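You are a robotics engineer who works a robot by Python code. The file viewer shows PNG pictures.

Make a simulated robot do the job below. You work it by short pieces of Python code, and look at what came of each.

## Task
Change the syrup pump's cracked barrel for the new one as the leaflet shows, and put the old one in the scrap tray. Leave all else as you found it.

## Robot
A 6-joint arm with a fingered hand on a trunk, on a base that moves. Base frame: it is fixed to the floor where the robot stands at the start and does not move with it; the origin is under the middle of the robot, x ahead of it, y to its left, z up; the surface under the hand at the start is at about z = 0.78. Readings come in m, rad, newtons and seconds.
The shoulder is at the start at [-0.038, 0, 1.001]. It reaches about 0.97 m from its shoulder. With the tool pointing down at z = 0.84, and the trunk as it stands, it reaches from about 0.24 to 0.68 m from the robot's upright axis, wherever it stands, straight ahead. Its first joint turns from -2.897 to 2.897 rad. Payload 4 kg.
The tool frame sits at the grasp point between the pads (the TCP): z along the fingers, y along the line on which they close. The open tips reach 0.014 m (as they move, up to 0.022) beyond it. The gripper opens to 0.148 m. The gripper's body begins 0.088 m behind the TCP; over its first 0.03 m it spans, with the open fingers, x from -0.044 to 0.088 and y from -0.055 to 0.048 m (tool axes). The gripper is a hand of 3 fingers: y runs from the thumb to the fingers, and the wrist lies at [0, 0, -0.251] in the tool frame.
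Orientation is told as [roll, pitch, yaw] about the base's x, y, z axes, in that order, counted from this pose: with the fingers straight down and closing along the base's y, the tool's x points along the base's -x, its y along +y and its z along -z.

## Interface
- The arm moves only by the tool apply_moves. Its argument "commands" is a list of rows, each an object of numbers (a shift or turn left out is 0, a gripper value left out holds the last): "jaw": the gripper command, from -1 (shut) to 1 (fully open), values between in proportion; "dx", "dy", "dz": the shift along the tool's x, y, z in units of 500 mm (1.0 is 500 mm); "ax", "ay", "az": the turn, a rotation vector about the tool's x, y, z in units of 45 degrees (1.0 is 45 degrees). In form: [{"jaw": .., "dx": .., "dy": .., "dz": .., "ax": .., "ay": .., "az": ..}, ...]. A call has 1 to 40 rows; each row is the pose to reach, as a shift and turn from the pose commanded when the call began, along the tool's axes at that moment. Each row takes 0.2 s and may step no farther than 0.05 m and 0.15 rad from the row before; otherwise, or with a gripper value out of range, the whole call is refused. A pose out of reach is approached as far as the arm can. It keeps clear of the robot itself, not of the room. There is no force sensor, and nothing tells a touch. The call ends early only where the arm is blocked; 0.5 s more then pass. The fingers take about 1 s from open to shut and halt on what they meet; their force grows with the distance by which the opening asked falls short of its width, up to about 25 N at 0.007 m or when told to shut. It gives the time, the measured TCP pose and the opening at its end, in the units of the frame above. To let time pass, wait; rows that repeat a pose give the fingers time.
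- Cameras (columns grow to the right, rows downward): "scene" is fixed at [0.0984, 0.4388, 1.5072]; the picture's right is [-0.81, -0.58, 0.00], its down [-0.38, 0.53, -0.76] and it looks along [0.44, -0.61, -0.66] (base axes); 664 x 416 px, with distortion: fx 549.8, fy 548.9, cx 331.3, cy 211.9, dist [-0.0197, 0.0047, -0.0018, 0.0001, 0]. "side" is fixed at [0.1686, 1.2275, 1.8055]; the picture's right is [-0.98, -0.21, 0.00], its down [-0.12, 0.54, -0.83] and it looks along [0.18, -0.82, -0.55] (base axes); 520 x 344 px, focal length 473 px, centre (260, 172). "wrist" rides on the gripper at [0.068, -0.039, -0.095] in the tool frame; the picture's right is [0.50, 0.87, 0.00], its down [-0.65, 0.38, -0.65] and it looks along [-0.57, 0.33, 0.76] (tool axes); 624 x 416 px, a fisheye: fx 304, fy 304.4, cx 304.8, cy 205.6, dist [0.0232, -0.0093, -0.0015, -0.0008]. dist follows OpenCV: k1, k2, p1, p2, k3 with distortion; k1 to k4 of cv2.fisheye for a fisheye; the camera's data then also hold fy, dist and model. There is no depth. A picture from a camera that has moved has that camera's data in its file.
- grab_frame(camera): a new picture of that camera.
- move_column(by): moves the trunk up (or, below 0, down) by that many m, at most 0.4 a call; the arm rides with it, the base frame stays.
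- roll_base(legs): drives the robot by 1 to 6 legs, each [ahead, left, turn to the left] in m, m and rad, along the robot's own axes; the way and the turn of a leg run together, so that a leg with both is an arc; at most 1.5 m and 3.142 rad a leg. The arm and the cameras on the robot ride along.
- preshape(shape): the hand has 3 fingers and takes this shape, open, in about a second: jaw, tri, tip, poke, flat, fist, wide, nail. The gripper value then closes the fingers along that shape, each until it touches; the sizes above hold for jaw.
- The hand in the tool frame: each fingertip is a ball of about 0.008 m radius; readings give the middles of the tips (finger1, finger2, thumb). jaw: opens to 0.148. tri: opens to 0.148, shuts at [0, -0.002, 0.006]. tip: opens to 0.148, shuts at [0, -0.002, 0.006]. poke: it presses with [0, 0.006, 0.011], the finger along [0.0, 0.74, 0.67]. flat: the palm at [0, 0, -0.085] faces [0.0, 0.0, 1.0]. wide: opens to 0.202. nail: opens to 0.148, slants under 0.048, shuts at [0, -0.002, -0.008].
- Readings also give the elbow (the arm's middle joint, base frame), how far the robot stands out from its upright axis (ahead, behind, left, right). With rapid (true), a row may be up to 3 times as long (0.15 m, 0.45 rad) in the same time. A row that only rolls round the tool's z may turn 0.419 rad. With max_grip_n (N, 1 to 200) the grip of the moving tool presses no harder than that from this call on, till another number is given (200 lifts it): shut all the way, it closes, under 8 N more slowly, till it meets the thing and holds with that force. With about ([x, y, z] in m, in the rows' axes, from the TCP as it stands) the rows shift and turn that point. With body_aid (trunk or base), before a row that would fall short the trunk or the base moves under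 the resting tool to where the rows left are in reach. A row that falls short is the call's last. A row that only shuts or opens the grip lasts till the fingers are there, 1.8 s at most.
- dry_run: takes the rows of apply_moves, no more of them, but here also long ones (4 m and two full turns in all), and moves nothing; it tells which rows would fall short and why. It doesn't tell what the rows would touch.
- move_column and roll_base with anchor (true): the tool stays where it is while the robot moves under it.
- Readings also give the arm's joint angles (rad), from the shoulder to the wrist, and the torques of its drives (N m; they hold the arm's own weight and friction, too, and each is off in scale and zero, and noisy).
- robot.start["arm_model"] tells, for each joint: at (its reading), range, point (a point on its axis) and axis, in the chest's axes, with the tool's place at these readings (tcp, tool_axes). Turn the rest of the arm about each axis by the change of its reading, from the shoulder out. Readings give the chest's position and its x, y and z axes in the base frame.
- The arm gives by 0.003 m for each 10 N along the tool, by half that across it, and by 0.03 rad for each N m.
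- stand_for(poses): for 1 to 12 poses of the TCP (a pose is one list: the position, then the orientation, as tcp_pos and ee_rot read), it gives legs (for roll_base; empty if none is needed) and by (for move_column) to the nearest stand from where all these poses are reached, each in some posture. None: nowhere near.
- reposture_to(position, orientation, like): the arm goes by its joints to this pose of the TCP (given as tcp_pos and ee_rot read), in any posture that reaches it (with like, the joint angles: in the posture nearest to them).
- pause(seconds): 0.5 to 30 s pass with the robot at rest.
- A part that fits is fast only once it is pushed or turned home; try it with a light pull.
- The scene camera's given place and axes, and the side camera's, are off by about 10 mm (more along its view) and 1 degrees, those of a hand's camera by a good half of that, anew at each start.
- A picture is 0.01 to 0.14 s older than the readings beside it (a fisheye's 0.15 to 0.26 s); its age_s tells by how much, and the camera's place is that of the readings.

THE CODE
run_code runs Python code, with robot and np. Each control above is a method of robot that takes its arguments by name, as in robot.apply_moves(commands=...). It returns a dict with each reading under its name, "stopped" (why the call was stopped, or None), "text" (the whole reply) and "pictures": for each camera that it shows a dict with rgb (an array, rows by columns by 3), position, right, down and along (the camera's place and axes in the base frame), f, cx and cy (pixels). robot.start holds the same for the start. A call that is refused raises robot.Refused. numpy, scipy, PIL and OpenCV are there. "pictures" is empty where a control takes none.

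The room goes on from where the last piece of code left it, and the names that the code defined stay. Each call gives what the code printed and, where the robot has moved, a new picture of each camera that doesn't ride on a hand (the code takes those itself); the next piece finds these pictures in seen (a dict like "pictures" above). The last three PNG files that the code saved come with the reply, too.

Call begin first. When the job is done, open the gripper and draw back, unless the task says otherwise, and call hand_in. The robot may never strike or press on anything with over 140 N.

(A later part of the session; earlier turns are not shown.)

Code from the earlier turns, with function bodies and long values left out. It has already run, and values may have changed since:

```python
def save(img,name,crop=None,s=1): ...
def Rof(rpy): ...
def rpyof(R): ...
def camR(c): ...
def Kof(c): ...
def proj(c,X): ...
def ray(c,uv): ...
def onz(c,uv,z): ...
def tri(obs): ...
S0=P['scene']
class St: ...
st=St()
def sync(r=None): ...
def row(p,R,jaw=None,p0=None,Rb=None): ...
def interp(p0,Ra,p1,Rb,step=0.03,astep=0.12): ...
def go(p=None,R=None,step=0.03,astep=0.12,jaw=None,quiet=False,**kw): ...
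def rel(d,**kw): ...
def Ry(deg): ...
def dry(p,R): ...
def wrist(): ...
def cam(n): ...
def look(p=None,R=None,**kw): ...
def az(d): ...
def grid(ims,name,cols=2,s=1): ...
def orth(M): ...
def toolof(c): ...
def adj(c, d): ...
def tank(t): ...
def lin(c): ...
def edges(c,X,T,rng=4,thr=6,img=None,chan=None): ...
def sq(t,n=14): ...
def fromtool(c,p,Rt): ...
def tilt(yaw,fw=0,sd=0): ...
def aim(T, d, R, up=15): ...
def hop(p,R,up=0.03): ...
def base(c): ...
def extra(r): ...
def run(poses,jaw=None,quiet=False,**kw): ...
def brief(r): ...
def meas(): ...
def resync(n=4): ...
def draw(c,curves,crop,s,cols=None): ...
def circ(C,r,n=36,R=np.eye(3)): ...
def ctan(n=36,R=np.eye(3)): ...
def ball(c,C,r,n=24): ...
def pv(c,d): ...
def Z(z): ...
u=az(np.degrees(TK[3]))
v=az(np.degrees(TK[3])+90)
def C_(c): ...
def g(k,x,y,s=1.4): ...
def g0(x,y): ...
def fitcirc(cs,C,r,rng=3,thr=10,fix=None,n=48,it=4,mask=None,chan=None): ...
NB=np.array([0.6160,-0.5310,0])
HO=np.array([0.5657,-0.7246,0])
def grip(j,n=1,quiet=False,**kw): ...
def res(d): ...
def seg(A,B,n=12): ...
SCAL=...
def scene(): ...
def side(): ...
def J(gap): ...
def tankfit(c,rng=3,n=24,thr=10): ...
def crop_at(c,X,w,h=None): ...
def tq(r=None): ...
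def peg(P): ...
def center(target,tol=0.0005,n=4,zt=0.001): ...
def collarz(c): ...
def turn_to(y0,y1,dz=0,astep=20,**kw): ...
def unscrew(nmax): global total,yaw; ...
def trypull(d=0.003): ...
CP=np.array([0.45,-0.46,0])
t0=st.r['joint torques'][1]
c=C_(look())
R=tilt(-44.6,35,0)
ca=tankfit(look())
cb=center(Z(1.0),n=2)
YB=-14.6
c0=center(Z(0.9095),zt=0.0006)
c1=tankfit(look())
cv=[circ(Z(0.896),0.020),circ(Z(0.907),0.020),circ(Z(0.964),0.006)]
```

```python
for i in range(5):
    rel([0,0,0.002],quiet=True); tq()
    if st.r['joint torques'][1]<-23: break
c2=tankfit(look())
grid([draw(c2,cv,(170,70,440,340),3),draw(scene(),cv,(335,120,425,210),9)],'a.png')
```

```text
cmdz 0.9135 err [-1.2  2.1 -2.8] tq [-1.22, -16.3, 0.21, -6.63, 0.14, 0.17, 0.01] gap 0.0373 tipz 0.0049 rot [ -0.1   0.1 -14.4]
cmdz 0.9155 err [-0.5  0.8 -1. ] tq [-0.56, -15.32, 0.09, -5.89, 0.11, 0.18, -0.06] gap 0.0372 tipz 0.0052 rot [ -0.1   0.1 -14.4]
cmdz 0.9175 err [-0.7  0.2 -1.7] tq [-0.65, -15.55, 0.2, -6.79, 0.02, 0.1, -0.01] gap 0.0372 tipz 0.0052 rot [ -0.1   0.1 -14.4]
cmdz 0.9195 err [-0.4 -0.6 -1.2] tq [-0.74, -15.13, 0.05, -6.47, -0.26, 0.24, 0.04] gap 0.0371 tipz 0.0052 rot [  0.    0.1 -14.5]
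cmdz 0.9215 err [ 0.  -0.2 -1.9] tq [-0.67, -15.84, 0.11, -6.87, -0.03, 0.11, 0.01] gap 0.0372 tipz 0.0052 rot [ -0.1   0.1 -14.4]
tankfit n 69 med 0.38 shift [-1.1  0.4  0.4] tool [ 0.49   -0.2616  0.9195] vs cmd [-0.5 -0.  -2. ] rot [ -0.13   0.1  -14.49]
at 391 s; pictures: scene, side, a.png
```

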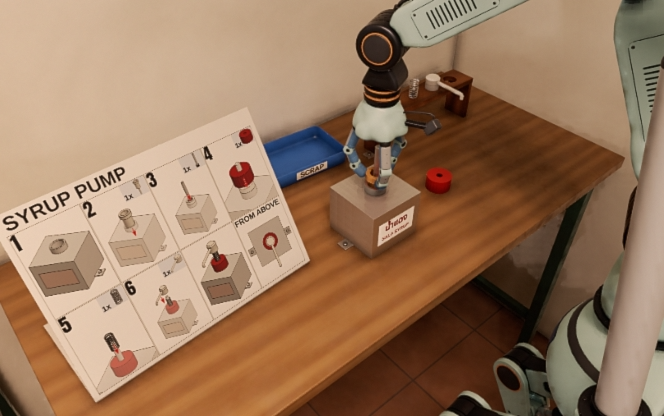

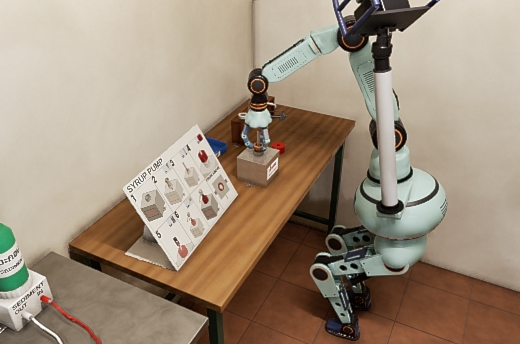

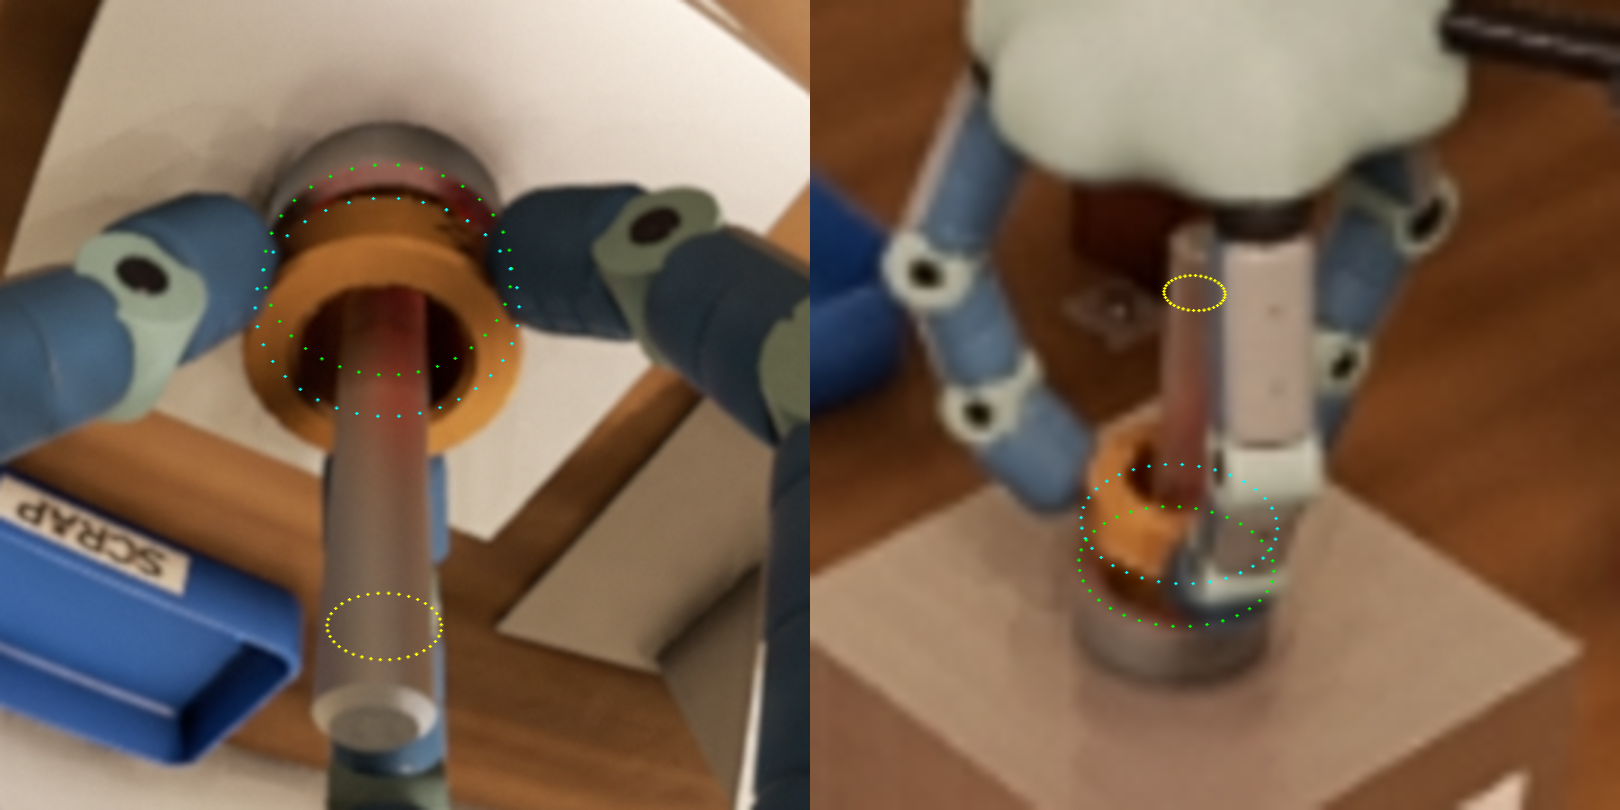

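```python
rel([0,0,0.045],step=0.005,quiet=True); tq()
rel([0,0,0.075],step=0.010,quiet=True); tq()
c=tankfit(look()); p,Rt=c['tool']; OB=c
def barrel(top,ax=np.array([0,0,1.])):
    return [circ(top,0.020),circ(top-0.011*ax,0.020),circ(top-0.057*ax,0.015),circ(top-0.113*ax,0.0035,12)]
bc=barrel(p+[0,0,-0.0018])
grid([draw(c,bc+[circ(Z(0.896),0.020),circ(Z(0.896),0.016)],(210,0,400,260),3.6),draw(scene(),bc,(335,85,425,205),7.8)],'a.png')
for z in (1.02,1.04,1.06): dry(HO+[0,0,z],Ry(YB))
```

```text
cmdz 0.9665 err [-0.7  0.2 -1.2] tq [-0.35, -15.22, 0.13, -7.02, 0.04, 0.03, 0.0] gap 0.0371 tipz 0.0056 rot [ -0.1   0.1 -14.4]
cmdz 1.0415 err [-0.2  0.8 -1.7] tq [-0.69, -13.7, 0.21, -7.7, 0.02, 0.0, 0.03] gap 0.0372 tipz 0.0056 rot [ -0.1   0.1 -14.4]
tankfit n 79 med 0.21 shift [-0.3  0.1  0.8] tool [ 0.4902 -0.261   1.0399] vs cmd [-0.3  0.6 -1.6] rot [ -0.11   0.09 -14.53]
would fall short: row 1 (row 1: the arm is stretched; short by 0.008 m and 0.0 rad; the last pose is in reach with the trunk moved by 0.15 m; with body_aid the robot looks for a place from which the rows are in reach)
fingertips at the last pose, as now bent (base frame): [[0.547, -0.707, 1.014], [0.588, -0.718, 1.013], [0.559, -0.749, 1.014]]
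would fall short: row 1 (row 1: the arm is stretched; short by 0.021 m and 0.0 rad; the last pose is in reach with the trunk moved by 0.15 m; with body_aid the robot looks for a place from which the rows are in reach)
fingertips at the last pose, as now bent (base frame): [[0.547, -0.707, 1.034], [0.588, -0.718, 1.033], [0.559, -0.749, 1.034]]
would fall short: row 1 (row 1: the arm is stretched; short by 0.033 m and 0.0 rad; the last pose is in reach with the trunk moved by 0.1 m; with body_aid the robot looks for a place from which the rows are in reach)
fingertips at the last pose, as now bent (base frame): [[0.547, -0.707, 1.054], [0.589, -0.718, 1.053], [0.559, -0.749, 1.054]]
at 396 s; pictures: scene, side, a.png
```

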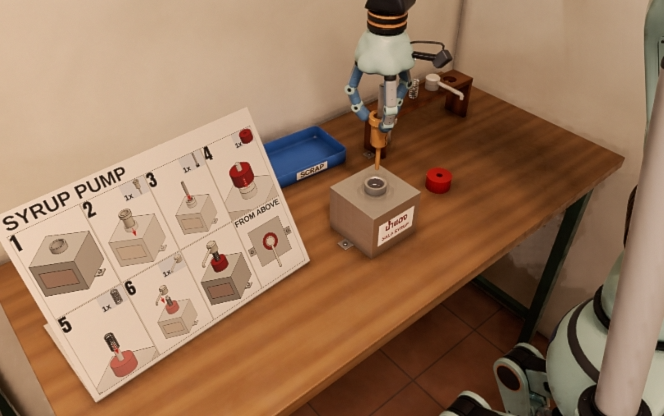

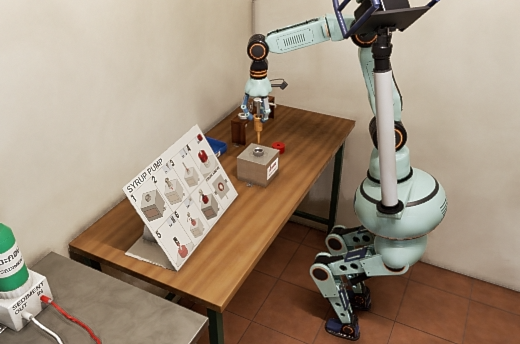

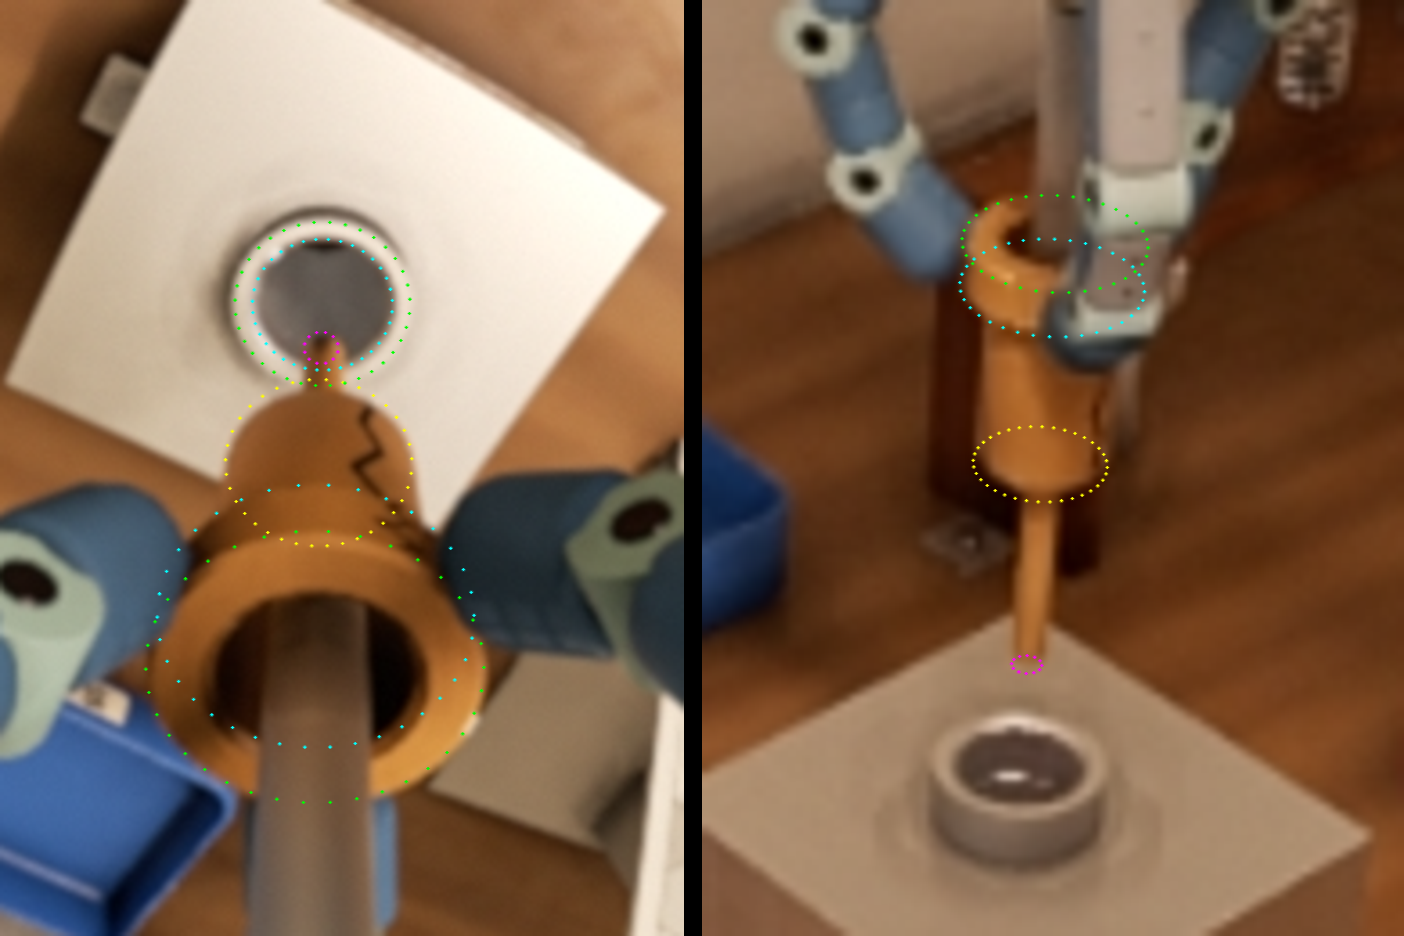

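```python
D=side(); rb=np.array([0.0666,-0.3086,0])
for uv in [(400,205),(354,205),(446,205),(400,250)]:
    d=ray(D,uv); t=((rb-D['position'])@v)/(d@v); X=D['position']+t*d; print(uv,'depth',X@u,'z',X[2])
print('table edge depth',[onz(adj(S0,SCAL),q,0.78)@u for q in [(623,158),(272,415)]])
go([0.47,-0.45,1.05],step=0.02)
r=robot.move_column(by=0.05,anchor=True); print(r['text']); st.r=r
```

```text
(400, 205) depth -0.00419797030019841 z 0.7248475988641203
(354, 205) depth 0.17127755598379613 z 0.6589011907417754
(446, 205) depth -0.16238088102920695 z 0.7842951754568401
(400, 250) depth -0.04598369135888857 z 0.5053228358829114
table edge depth [np.float64(0.33920944505713846), np.float64(0.3426289615291352)]
t 398.3 tcp [0.4694, -0.4507, 1.0488] err mm [-0.6 -0.7 -1.2] rot [  0.    0.2 -14.4] gap 0.0371 stop None
time: 399.8
tcp_pos: [0.4702, -0.4499, 1.0482]
ee_rot: [-0.002, 0.003, -0.252]
finger_gap: 0.0371
shape: tri
fingertips: [[0.0217, 0.0121, 0.0058], [-0.0213, 0.0116, 0.0051], [-0.0003, -0.0255, 0.0058]]
joint angles: [0.08, 0.072, 0.0, 1.731, 0.014, 1.161, -1.649]
joint torques: [0.03, -15.1, -0.04, -7.82, 0.0, 0.07, 0.01]
elbow: [0.1564, -0.3425, 1.3992]
trunk travel left (down, up): [-0.2, 0.117]
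robot x, y, heading: [0.0666, -0.3086, -0.248]
stands out: [0.485, 0.309, 0.361, 0.26]
chest position: [0.0034, -0.2976, 1.0541]
chest axes: [[0.9539, -0.2408, -0.1789], [0.2448, 0.9696, 0.0], [0.1735, -0.0438, 0.9839]]
at 400 s; pictures: scene, side
```

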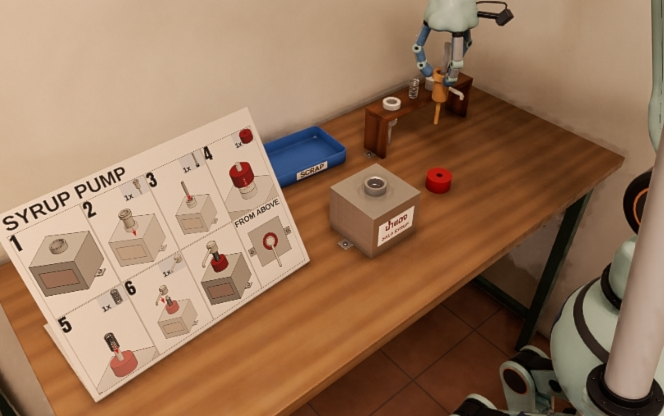

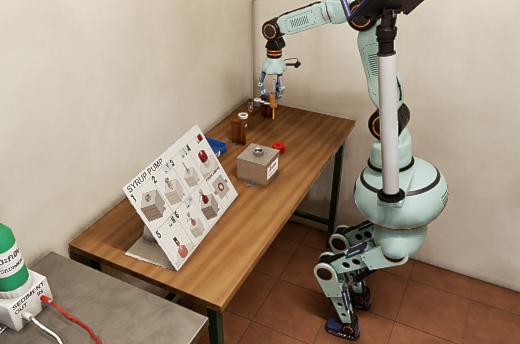

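```python
r=robot.move_column(by=0.03,anchor=True); print(extra(r),r['stopped'])
r=robot.roll_base(legs=[[0.04,0,0]],anchor=True); print(r['text']); sync(r)
resync(4); go(None,Ry(YB),quiet=True)
for z in (0.9,1.04,1.06): print(robot.dry_run(commands=[row(HO+[0,0,z],Ry(YB))])['text'].split('\n')[0])
for p in ([0.72,-0.35,0.81],[0.72,-0.35,0.95],CP+[0,0,0.8],NB+[0,0,1.05]): print(robot.dry_run(commands=[row(np.array(p),Ry(YB))])['text'].split('\n')[0])
```

```text
[] None
time: 402.7
tcp_pos: [0.4686, -0.451, 1.0483]
ee_rot: [-0.002, 0.001, -0.252]
finger_gap: 0.0369
shape: tri
fingertips: [[0.0217, 0.0121, 0.0058], [-0.0213, 0.0116, 0.0051], [-0.0003, -0.0255, 0.0058]]
joint angles: [0.091, 0.002, 0.0, 1.925, 0.016, 1.047, -1.662]
joint torques: [0.31, -12.88, -0.03, -6.82, 0.01, 0.02, -0.01]
elbow: [0.1674, -0.3448, 1.4359]
trunk travel left (down, up): [-0.229, 0.088]
robot x, y, heading: [0.1027, -0.3246, -0.246]
stands out: [0.445, 0.301, 0.361, 0.26]
chest position: [0.043, -0.3077, 1.0811]
chest axes: [[0.956, -0.2413, -0.1667], [0.2448, 0.9696, 0.0], [0.1616, -0.0408, 0.986]]
resync [-0.0002  0.0001 -0.0005] [0.0004 0.0006 0.0003] [ 0.0286  0.0132 -0.0887]
every row is in reach
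every row is in reach
every row is in reach
every row is in reach
every row is in reach
every row is in reach
every row is in reach
at 405 s; pictures: scene, side
```

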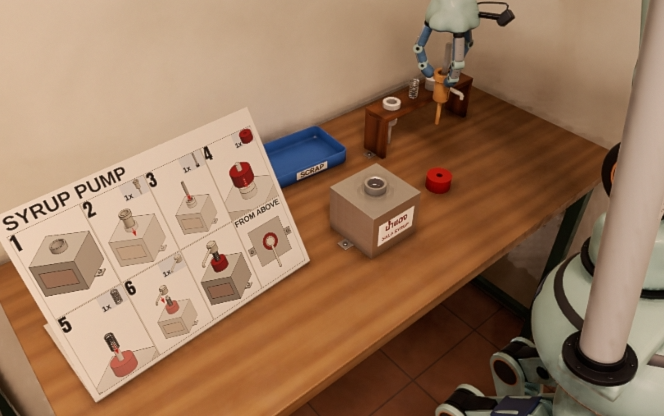

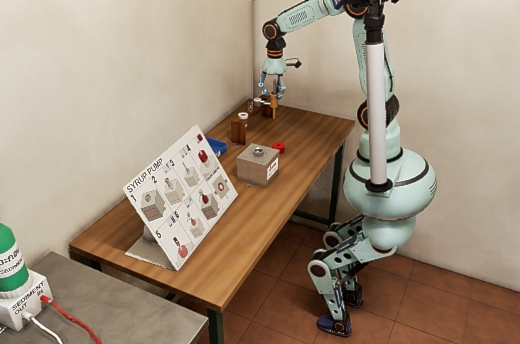

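```python
go(HO-0.07*u+[0,0,1.05],step=0.02,quiet=True); go(HO+[0,0,1.05],step=0.015,quiet=True); go(HO+[0,0,1.02],step=0.01,quiet=True); resync(4); go(HO+[0,0,1.015],Ry(YB))
c=C_(look()); p=c['tool'][0]; print(p)
hf=fitcirc([c],HO+[0,0,0.888],0.0163,rng=3,thr=5,fix=[2,3]); print(hf)
bc=barrel(p+[0,0,-0.0018]); hh=[circ(HO+[0,0,0.888],0.0163)]
grid([draw(c,bc+hh,(210,20,400,260),4),draw(scene(),bc+hh,(410,0,490,110),8.7)],'a.png')
```

```text
resync [ 0.0011  0.0006 -0.0009] [0.0004 0.0005 0.0003] [-0.0835  0.0806  0.1068]
t 413.2 tcp [0.5654, -0.7265, 1.0168] err mm [-0.3 -1.9  1.8] rot [ -0.1   0.1 -14.4] gap 0.0372 stop None
[ 0.5659 -0.7258  1.0165]
(array([ 0.5652, -0.7249,  0.888 ,  0.0163]), np.float64(0.56), 36)
at 414 s; pictures: scene, side, a.png
```

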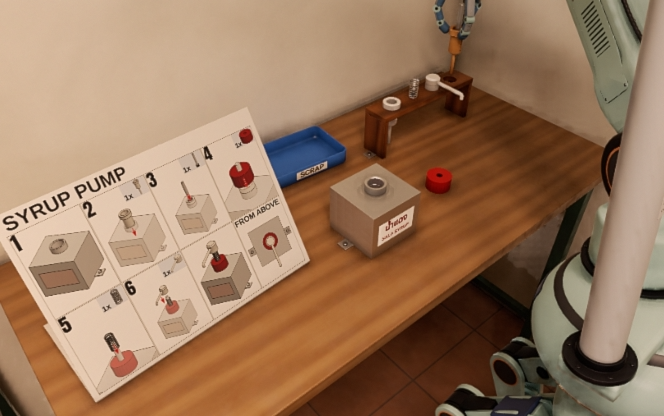

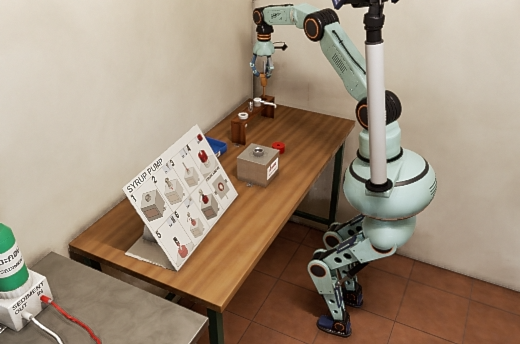

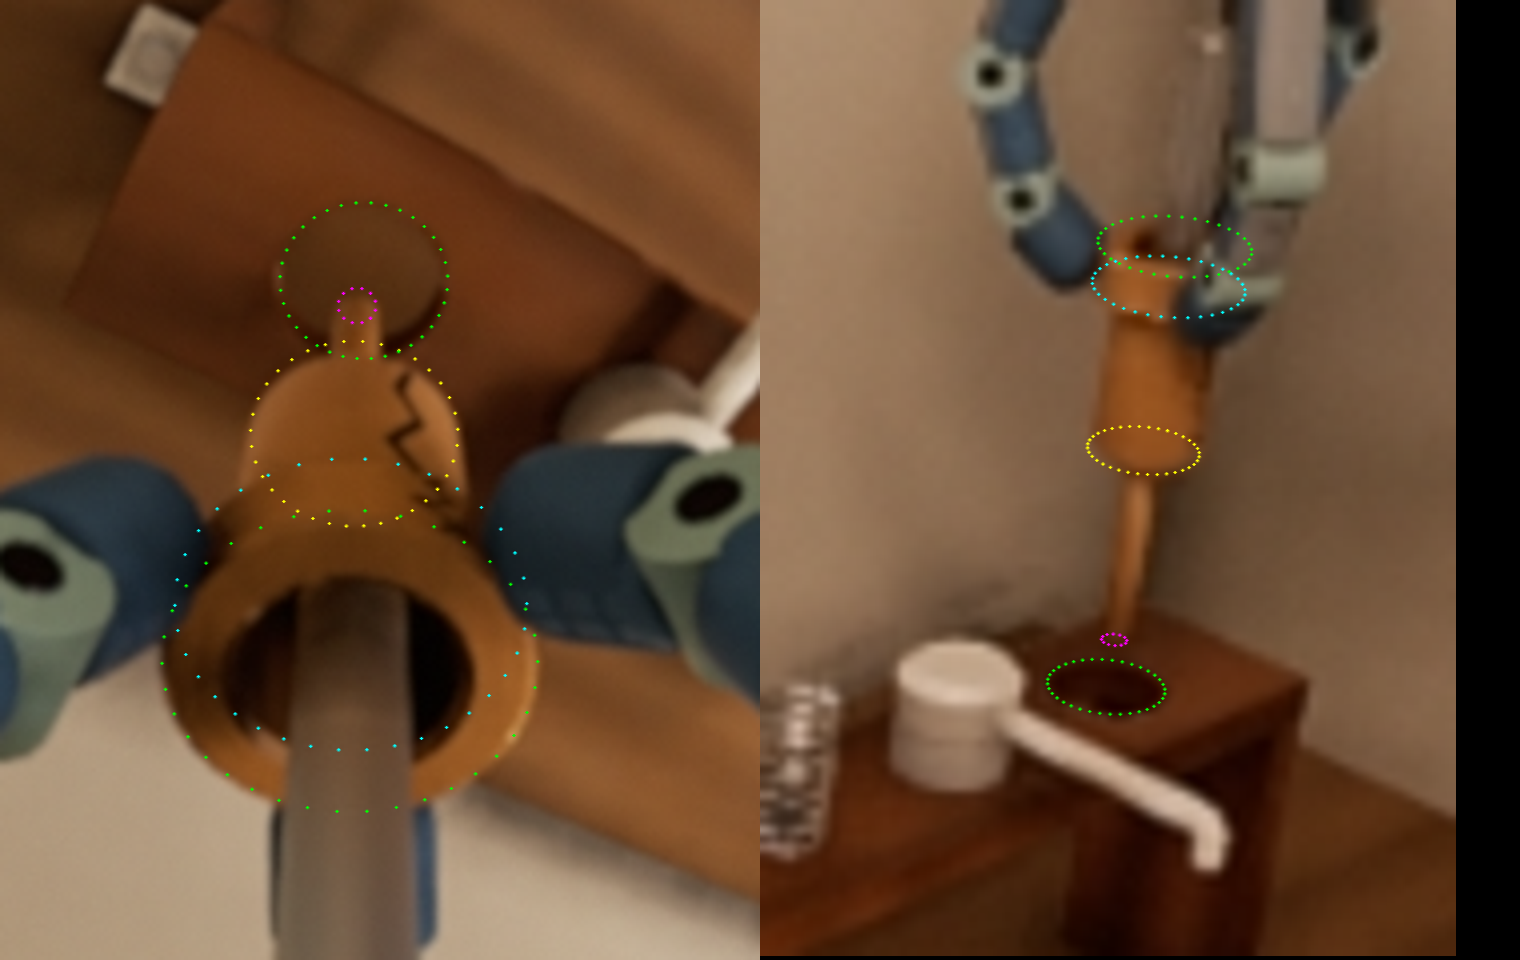

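```python
rel([0.0002,0.0006,0],quiet=True); xy=st.p[:2].copy()
go([*xy,0.955],step=0.008,quiet=True); tq()
c=C_(look()); p=c['tool'][0]; print(p)
bc=barrel(p+[0,0,-0.0018])[:3]
grid([draw(c,bc+hh,(210,60,400,260),4.5),draw(scene(),bc+hh,(420,30,480,100),13)],'a.png')
```

```text
cmdz 0.9550 err [-1.4  0.7 -0.3] tq [1.82, -24.68, 0.4, -7.06, -0.02, -0.11, 0.01] gap 0.0375 tipz 0.0053 rot [ -0.1   0.2 -14.4]
[ 0.5653 -0.7238  0.955 ]
at 417 s; pictures: scene, side, a.png
```

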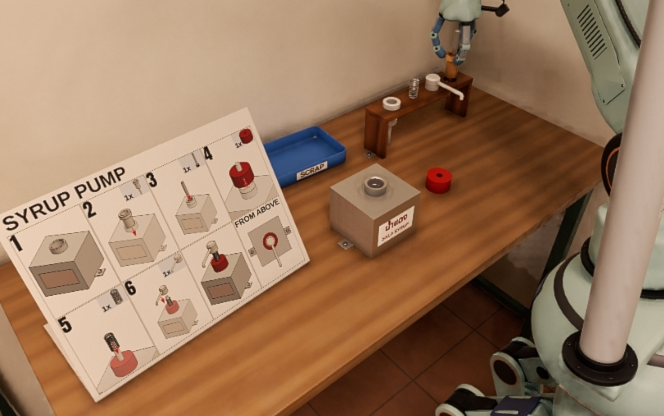

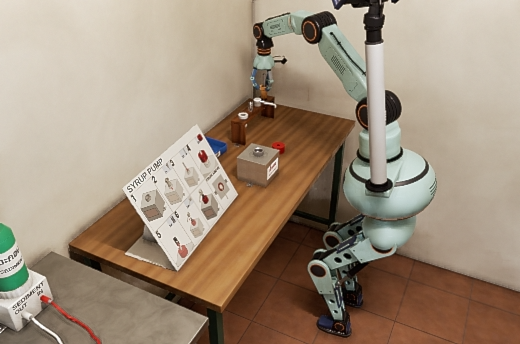

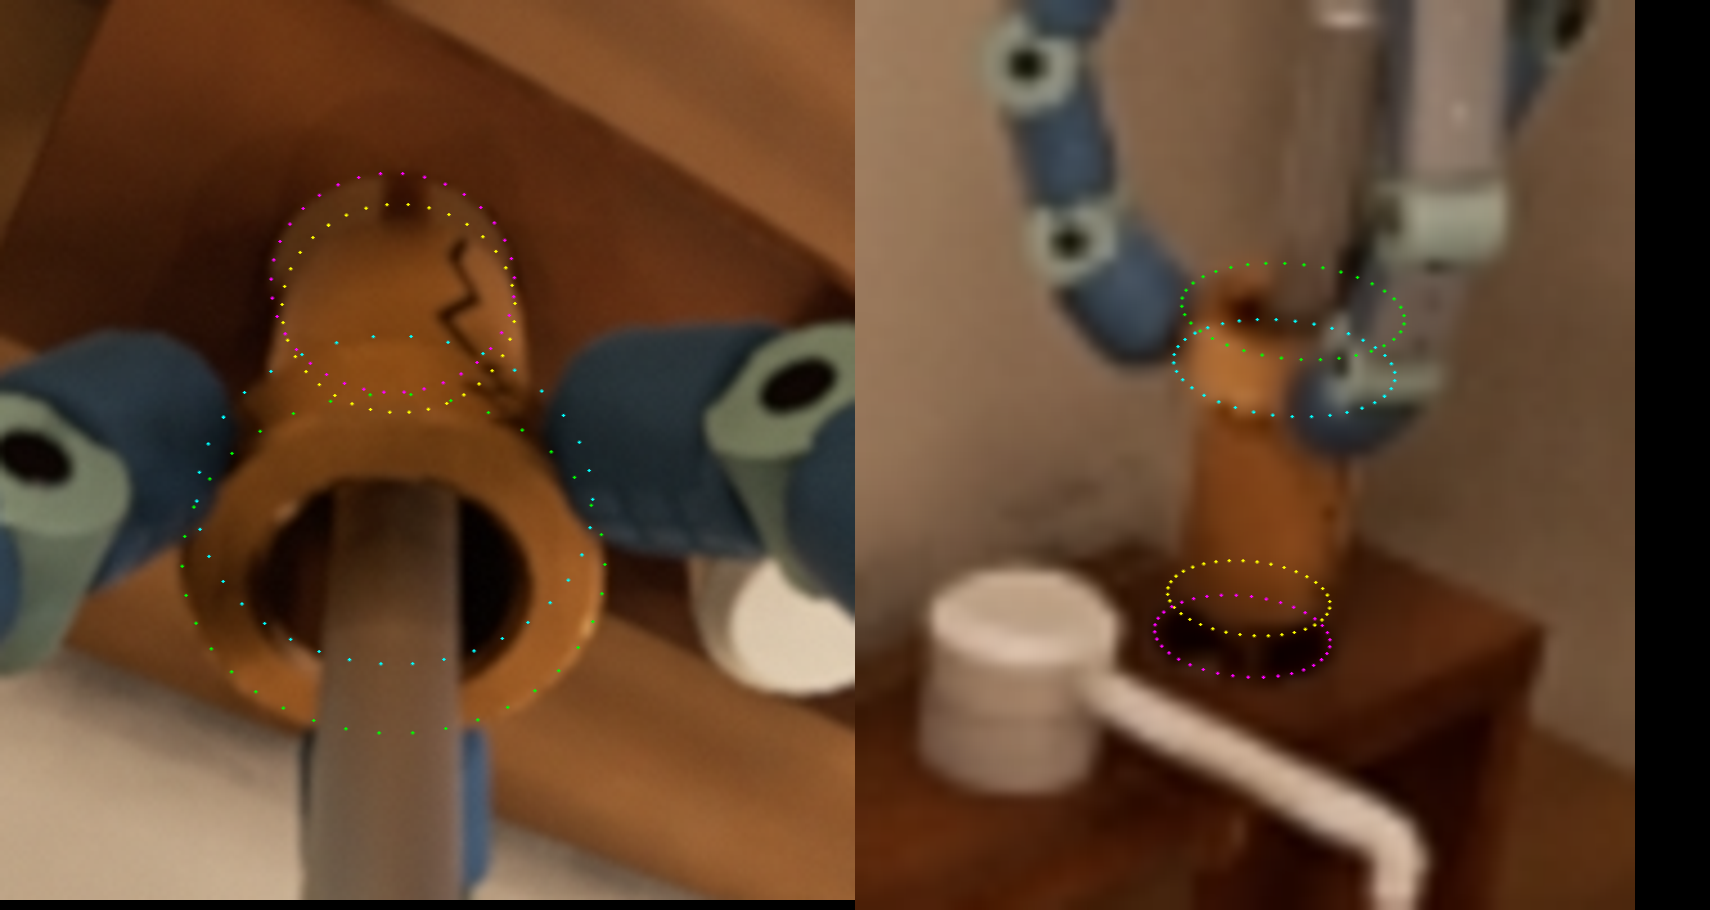

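```python
rel([0.0012,-0.0006,0],quiet=True); xy=st.p[:2].copy()
def descend(zs,thr=1.6,step=0.004):
    t0=st.r['joint torques'][1]
    for z in zs:
        go([st.p[0],st.p[1],z],step=step,quiet=True); tq()
        t=st.r['joint torques'][1]
        if t-t0>thr: print('contact'); return True
        t0=0.7*t0+0.3*t
    return False
ct=descend([0.951,0.948,0.945,0.942,0.939,0.935,0.925,0.915,0.908])
c=C_(look()); p=c['tool'][0]; print(p)
bc=barrel(p+[0,0,-0.0018])[:2]
grid([draw(c,bc+hh,(210,60,400,260),4.5),draw(scene(),bc+hh,(420,40,480,110),13)],'a.png')
```

```text
cmdz 0.9510 err [-1.  -0.8  1.4] tq [1.7, -24.25, 0.09, -7.46, 0.0, -0.13, 0.02] gap 0.0375 tipz 0.0053 rot [ -0.1   0.1 -14.4]
cmdz 0.9480 err [-1.7 -0.1  0. ] tq [1.85, -24.34, -0.07, -7.12, 0.0, -0.1, -0.03] gap 0.0375 tipz 0.0053 rot [ -0.1   0.1 -14.4]
cmdz 0.9450 err [-1.6  0.3  1.3] tq [1.73, -24.41, 0.03, -7.41, -0.01, -0.11, -0.01] gap 0.0375 tipz 0.0053 rot [ -0.1   0.2 -14.4]
cmdz 0.9420 err [-0.9 -0.1  2.2] tq [1.72, -24.29, -0.04, -7.26, -0.01, -0.08, 0.0] gap 0.0375 tipz 0.0053 rot [ -0.1   0.2 -14.4]
cmdz 0.9390 err [-2.5 -0.3  1.6] tq [1.61, -25.13, -0.05, -6.94, 0.0, -0.09, -0.02] gap 0.0375 tipz 0.0053 rot [ -0.1   0.2 -14.4]
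cmdz 0.9350 err [-0.3  0.   1.8] tq [1.66, -24.41, 0.13, -7.08, -0.01, -0.07, 0.02] gap 0.0375 tipz 0.0053 rot [ -0.1   0.1 -14.4]
cmdz 0.9250 err [-1.3  0.5  3. ] tq [1.73, -24.61, 0.08, -6.96, -0.02, -0.11, -0.02] gap 0.0375 tipz 0.0053 rot [ -0.1   0.2 -14.4]
cmdz 0.9150 err [-0.2  0.3  1.6] tq [1.55, -24.85, -0.12, -7.07, -0.03, -0.1, 0.01] gap 0.0374 tipz 0.0053 rot [ -0.1   0.2 -14.4]
cmdz 0.9080 err [-2.1 -0.2  2.4] tq [1.57, -24.8, 0.07, -6.88, -0.05, -0.09, 0.02] gap 0.0374 tipz 0.0053 rot [ -0.1   0.2 -14.4]
[ 0.565  -0.7244  0.9098]
at 424 s; pictures: scene, side, a.png
```

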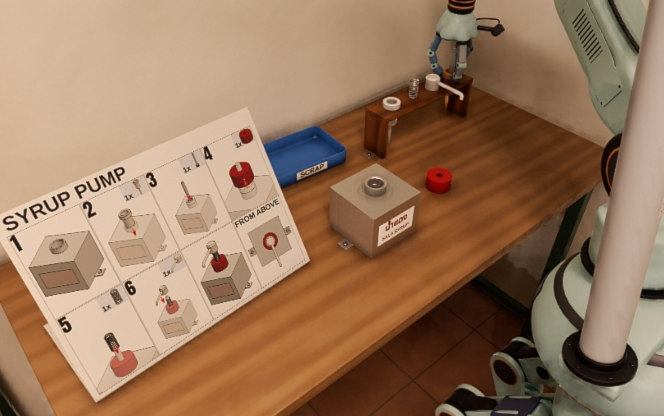

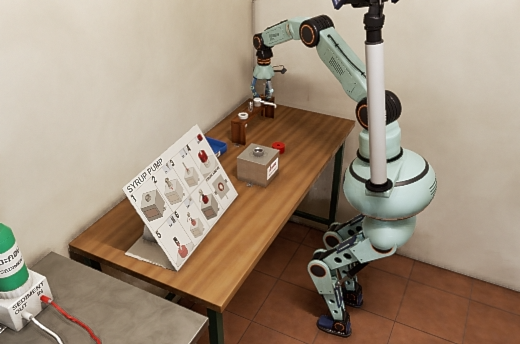

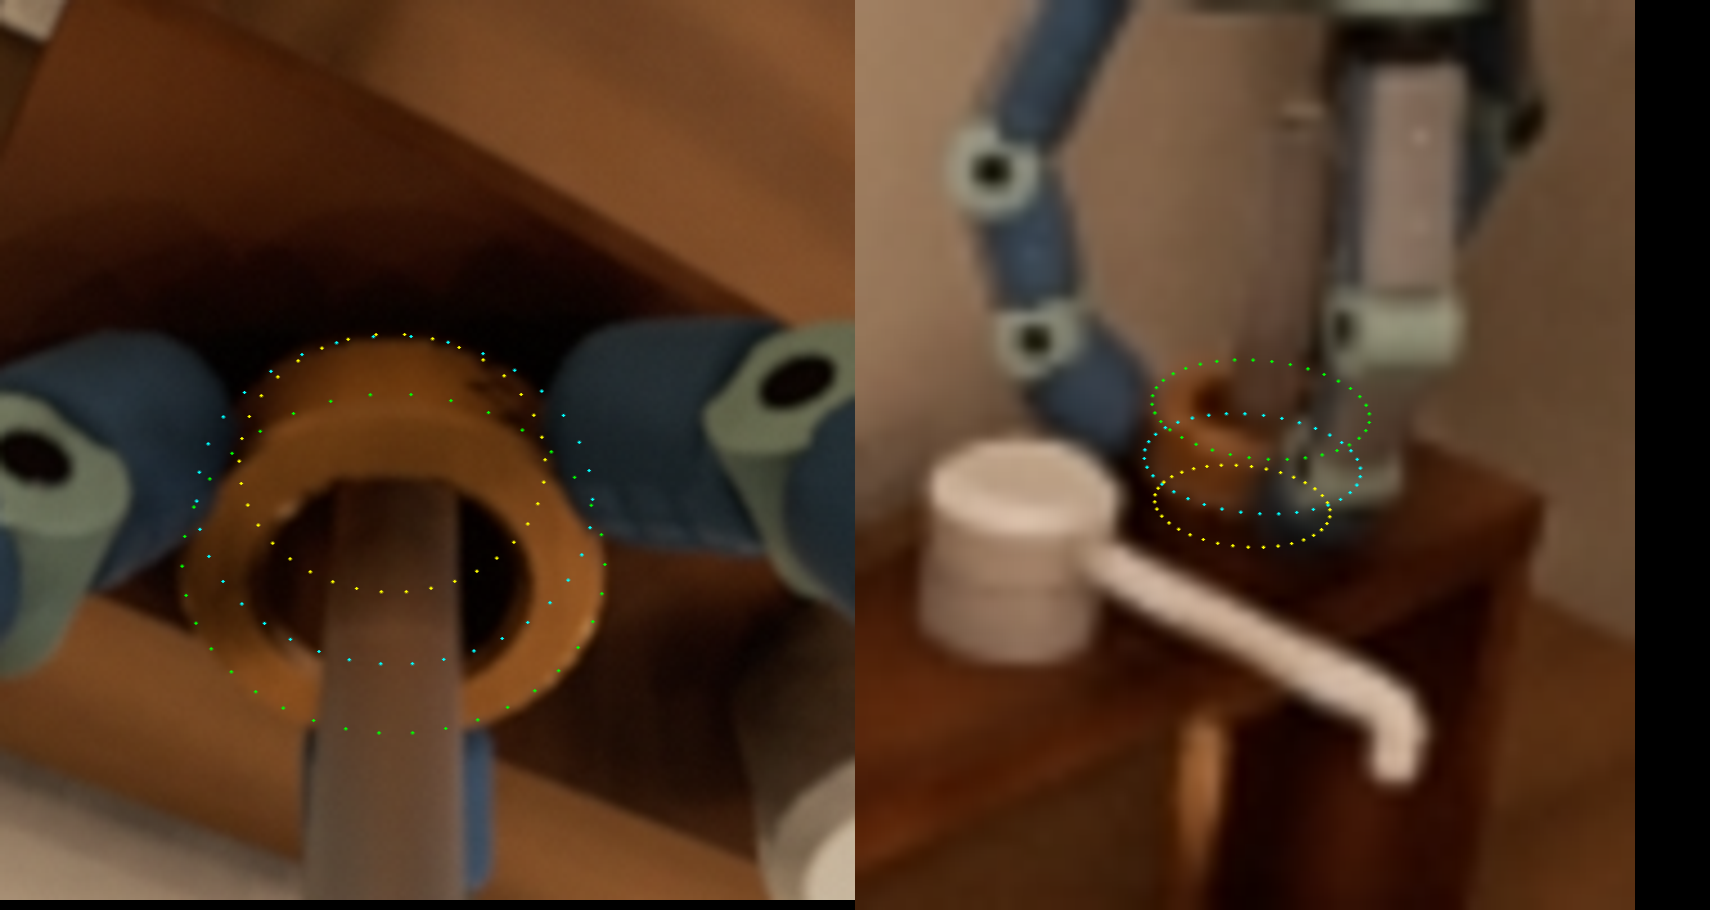

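```python
ct=descend([0.904,0.902,0.9005,0.899,0.8975],thr=1.4)
c=C_(look()); print(c['tool'][0]); 
rel([0,0,0.0012],quiet=True)
grip(J(0.046)); grip(J(0.056)); c1=C_(look())
rel([0,0,0.10],step=0.012,quiet=True); c2=C_(look())
oc=[circ(HO+[0,0,0.899],0.02),circ(HO+[0,0,0.956],0.006)]
grid([draw(c1,oc,(210,60,400,320),3),draw(c2,oc,(210,0,400,260),3),draw(scene(),oc,(420,20,480,110),8.6)],'a.png',3)
```

```text
cmdz 0.9040 err [-1.5  0.1  1.4] tq [1.47, -24.41, 0.16, -7.21, -0.03, -0.12, -0.02] gap 0.0374 tipz 0.0053 rot [ -0.1   0.2 -14.4]
cmdz 0.9020 err [-2.4 -0.8  2.1] tq [1.68, -24.67, 0.0, -6.89, 0.01, -0.1, -0.02] gap 0.0374 tipz 0.0053 rot [ -0.1   0.1 -14.4]
cmdz 0.9005 err [-1.9  0.3  1.5] tq [1.85, -24.97, 0.24, -6.96, 0.08, 0.0, -0.04] gap 0.0374 tipz 0.0053 rot [ -0.1   0.1 -14.4]
cmdz 0.8990 err [-1.8  0.3  2.8] tq [1.59, -21.31, 0.12, -5.28, 0.06, -0.02, -0.05] gap 0.0375 tipz 0.0053 rot [  0.   -0.1 -14.4]
contact
[ 0.5658 -0.7244  0.9016]
jaw -0.3783783783783784 gap 0.0456 [[0.0254, 0.0132, 0.0052], [-0.0239, 0.0133, 0.0042], [0.0007, -0.029, 0.0043]] [0.5657, -0.7239, 0.9016]
jaw -0.2432432432432432 gap 0.0604 [[0.033, 0.0188, 0.0059], [-0.0344, 0.0202, 0.0059], [-0.0002, -0.0362, 0.0068]] [0.5656, -0.7242, 0.9025]
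at 432 s; pictures: scene, side, a.png
```

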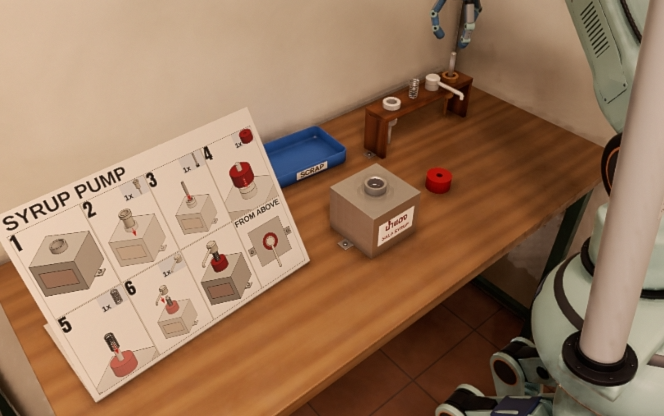

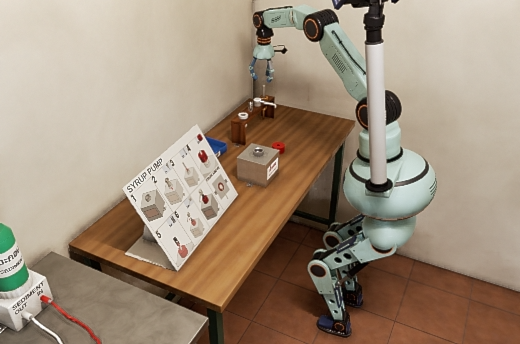

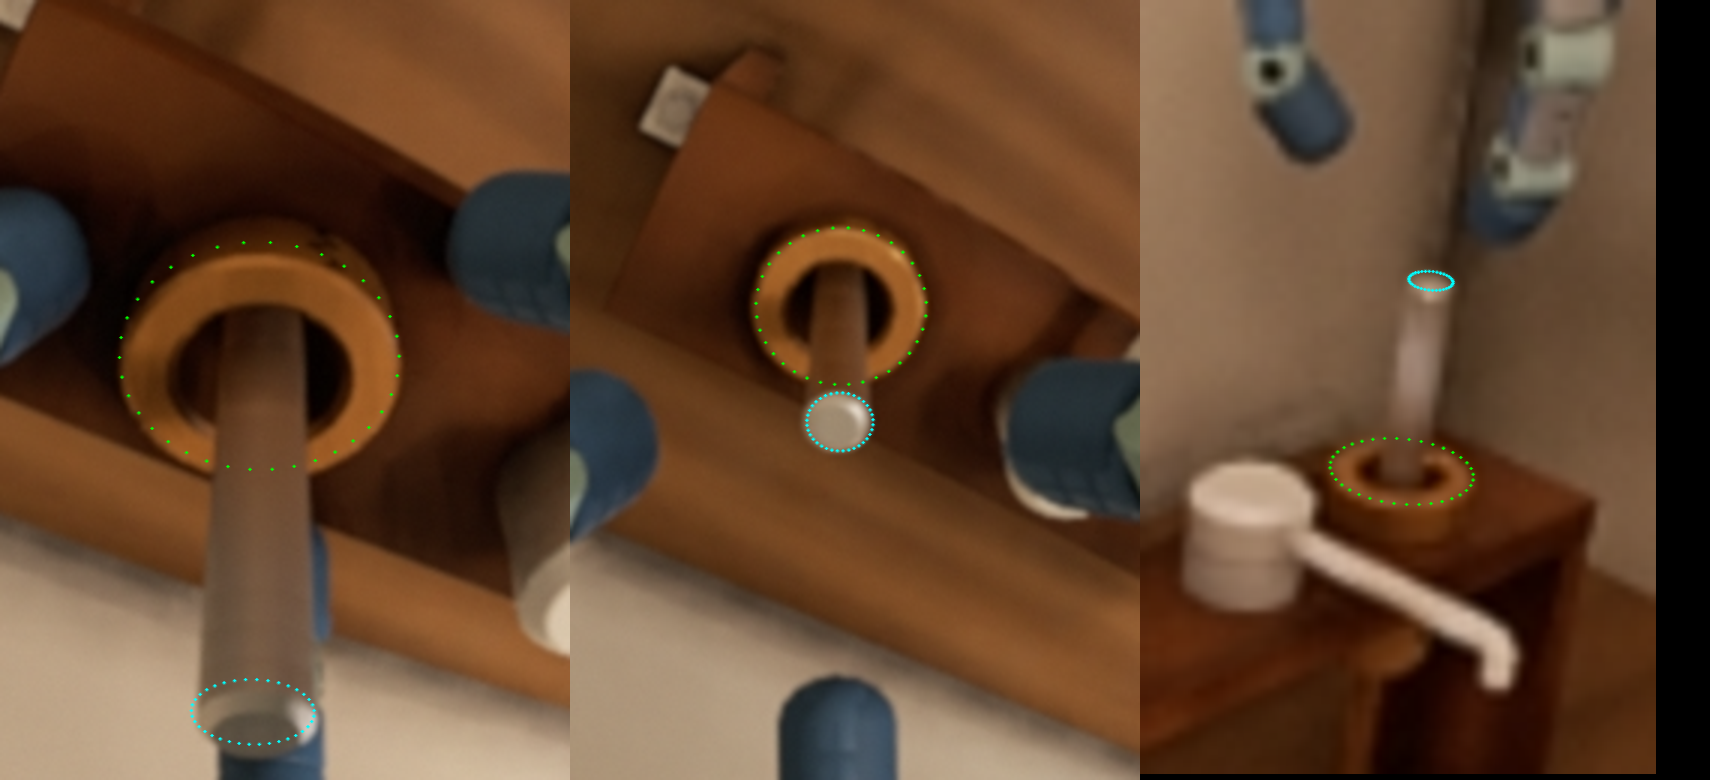

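```python
YN=40
rel([0,0,0.01],quiet=True); go(NB+[0,0,1.0],Ry(10),step=0.025,quiet=True); go(NB+[0,0,0.96],Ry(YN),jaw=J(0.058),step=0.015,quiet=True); resync(4); go(NB+[0,0,0.93],Ry(YN),step=0.01)
def rel_fit(C,r,rng=4,thr=8,show=None,fix=[2,3],n=72):
    c=C_(look()); f=fitcirc([c],C,r,rng=rng,thr=thr,fix=fix,n=n); e=f[0][:3]-c['tool'][0]
    print('tool',c['tool'][0],'obj',f,'obj-tool mm',(e*1000).round(1)); return c,f[0],e
c,f,e=rel_fit(NB+[0,0,0.899],0.0204)
grid([draw(c,[circ(f[:3],f[3])],(190,40,420,290),3.5),draw(scene(),[circ(NB+[0,0,0.899],0.02)],(350,40,440,130),9)],'a.png')
```

```text
resync [ 0.0005 -0.0009  0.0011] [0.0005 0.0003 0.0007] [-0.0364  0.1023 -0.3118]
t 439.1 tcp [0.6142, -0.5304, 0.9304] err mm [-1.8  0.6  0.4] rot [ 0.1 -0.3 40.3] gap 0.0586 stop None
tool [ 0.615  -0.5313  0.9304] obj (array([ 0.616 , -0.5312,  0.899 ,  0.0204]), np.float64(0.25), 72) obj-tool mm [  1.    0.1 -31.4]
at 440 s; pictures: scene, side, a.png
```

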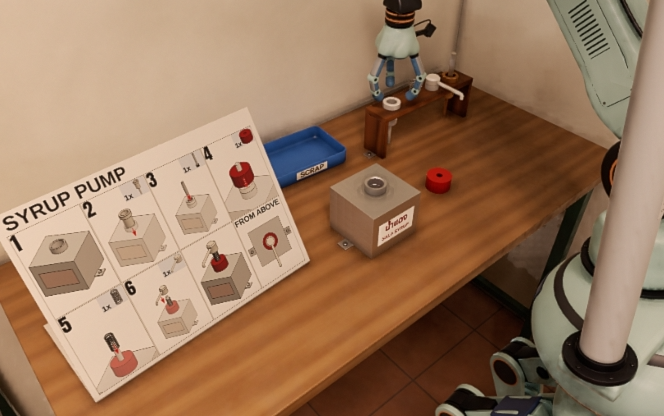

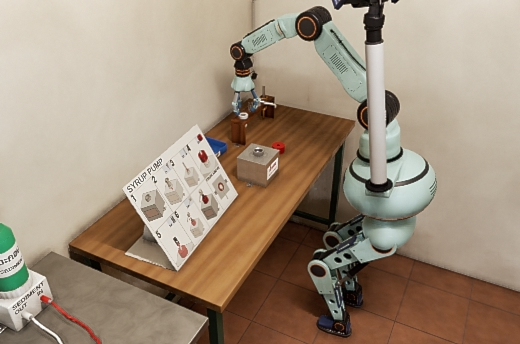

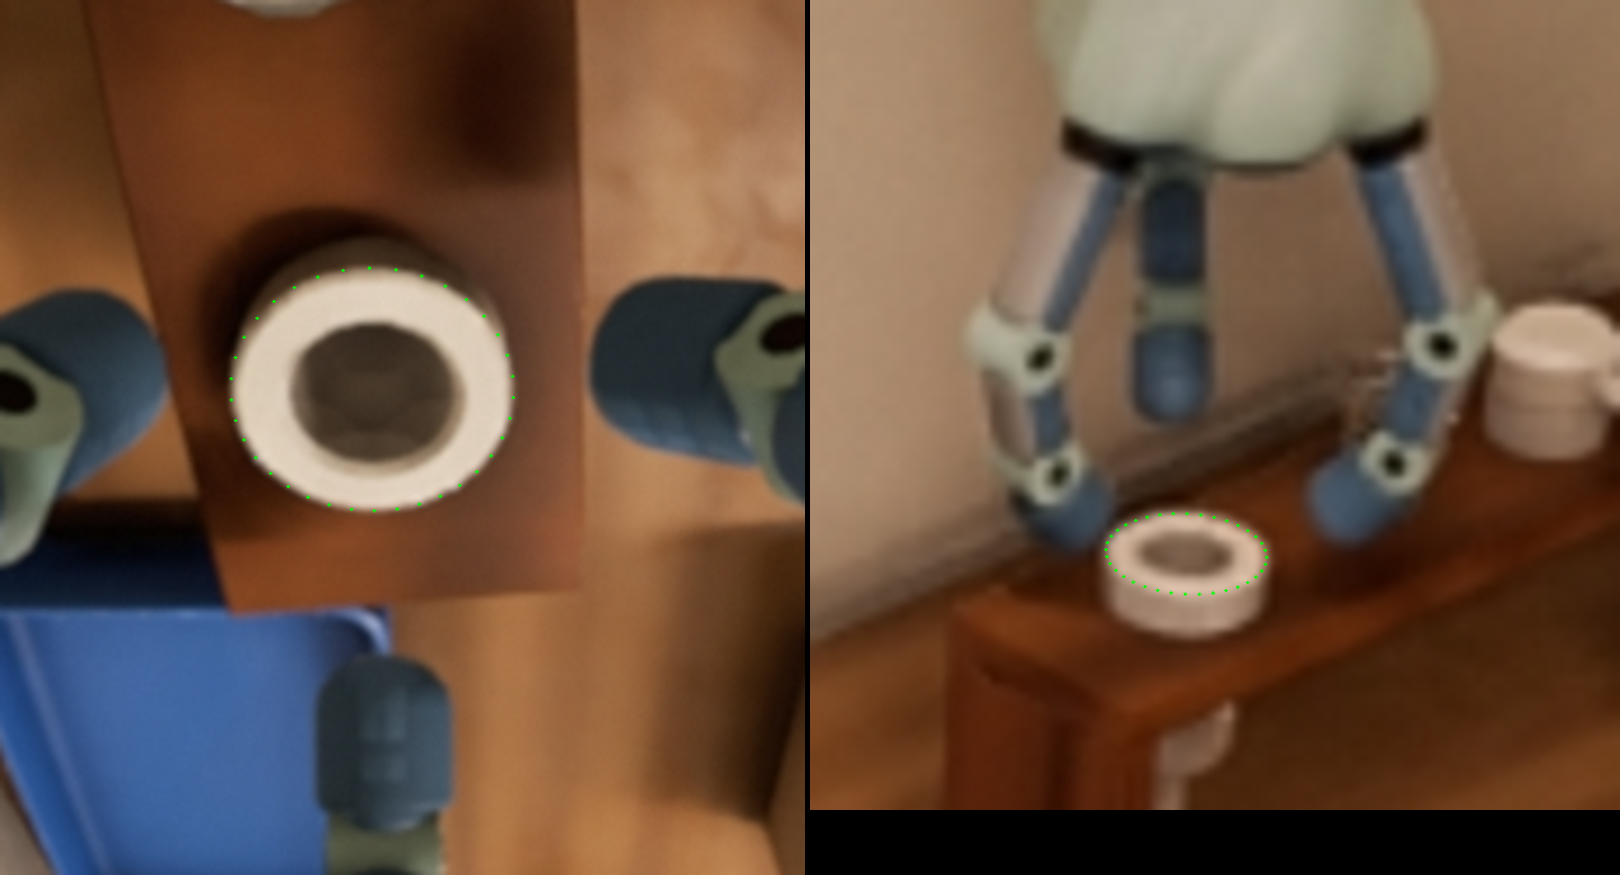

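```python
rel([0.001,0,0],quiet=True); grip(J(0.050))
go([*st.p[:2],0.910],step=0.008,quiet=True); tq()
descend([0.906,0.904,0.9025,0.901,0.900,0.899],thr=1.2)
c0,f,e=rel_fit(NB+[0,0,0.899],0.0204)
grid([draw(c0,[circ(f[:3],f[3])],(190,60,420,290),3.5)],'a.png',1)
```

```text
jaw -0.32432432432432423 gap 0.048 [[0.0245, 0.0137, 0.005], [-0.0243, 0.0141, 0.005], [0.0, -0.0318, 0.0047]] [0.6143, -0.5305, 0.9307]
cmdz 0.9100 err [-1.   1.  -0.2] tq [0.99, -22.34, 0.17, -6.58, -0.02, -0.14, -0.09] gap 0.05 tipz 0.0056 rot [ 0.1 -0.3 40.3]
cmdz 0.9060 err [-0.1  0.2  0.9] tq [0.63, -22.39, 0.18, -6.73, -0.01, -0.08, 0.02] gap 0.05 tipz 0.0056 rot [ 0.1 -0.3 40.3]
cmdz 0.9040 err [-1.   0.   0.9] tq [0.72, -21.86, 0.02, -6.42, 0.02, -0.1, -0.01] gap 0.05 tipz 0.0056 rot [ 0.1 -0.3 40.3]
cmdz 0.9025 err [ 0.3 -0.1  2.2] tq [0.51, -21.92, 0.24, -6.34, 0.02, -0.09, -0.03] gap 0.05 tipz 0.0056 rot [ 0.1 -0.3 40.3]
cmdz 0.9010 err [0.4 0.3 1. ] tq [0.46, -20.26, 0.17, -5.87, -0.07, -0.25, 0.03] gap 0.0502 tipz 0.0056 rot [ 0.1 -0.3 40.3]
contact
tool [ 0.6176 -0.5301  0.9021] obj (array([ 0.6167, -0.5307,  0.899 ,  0.0204]), np.float64(0.41), 64) obj-tool mm [-1.  -0.6 -3.1]
at 444 s; pictures: scene, side, a.png
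```

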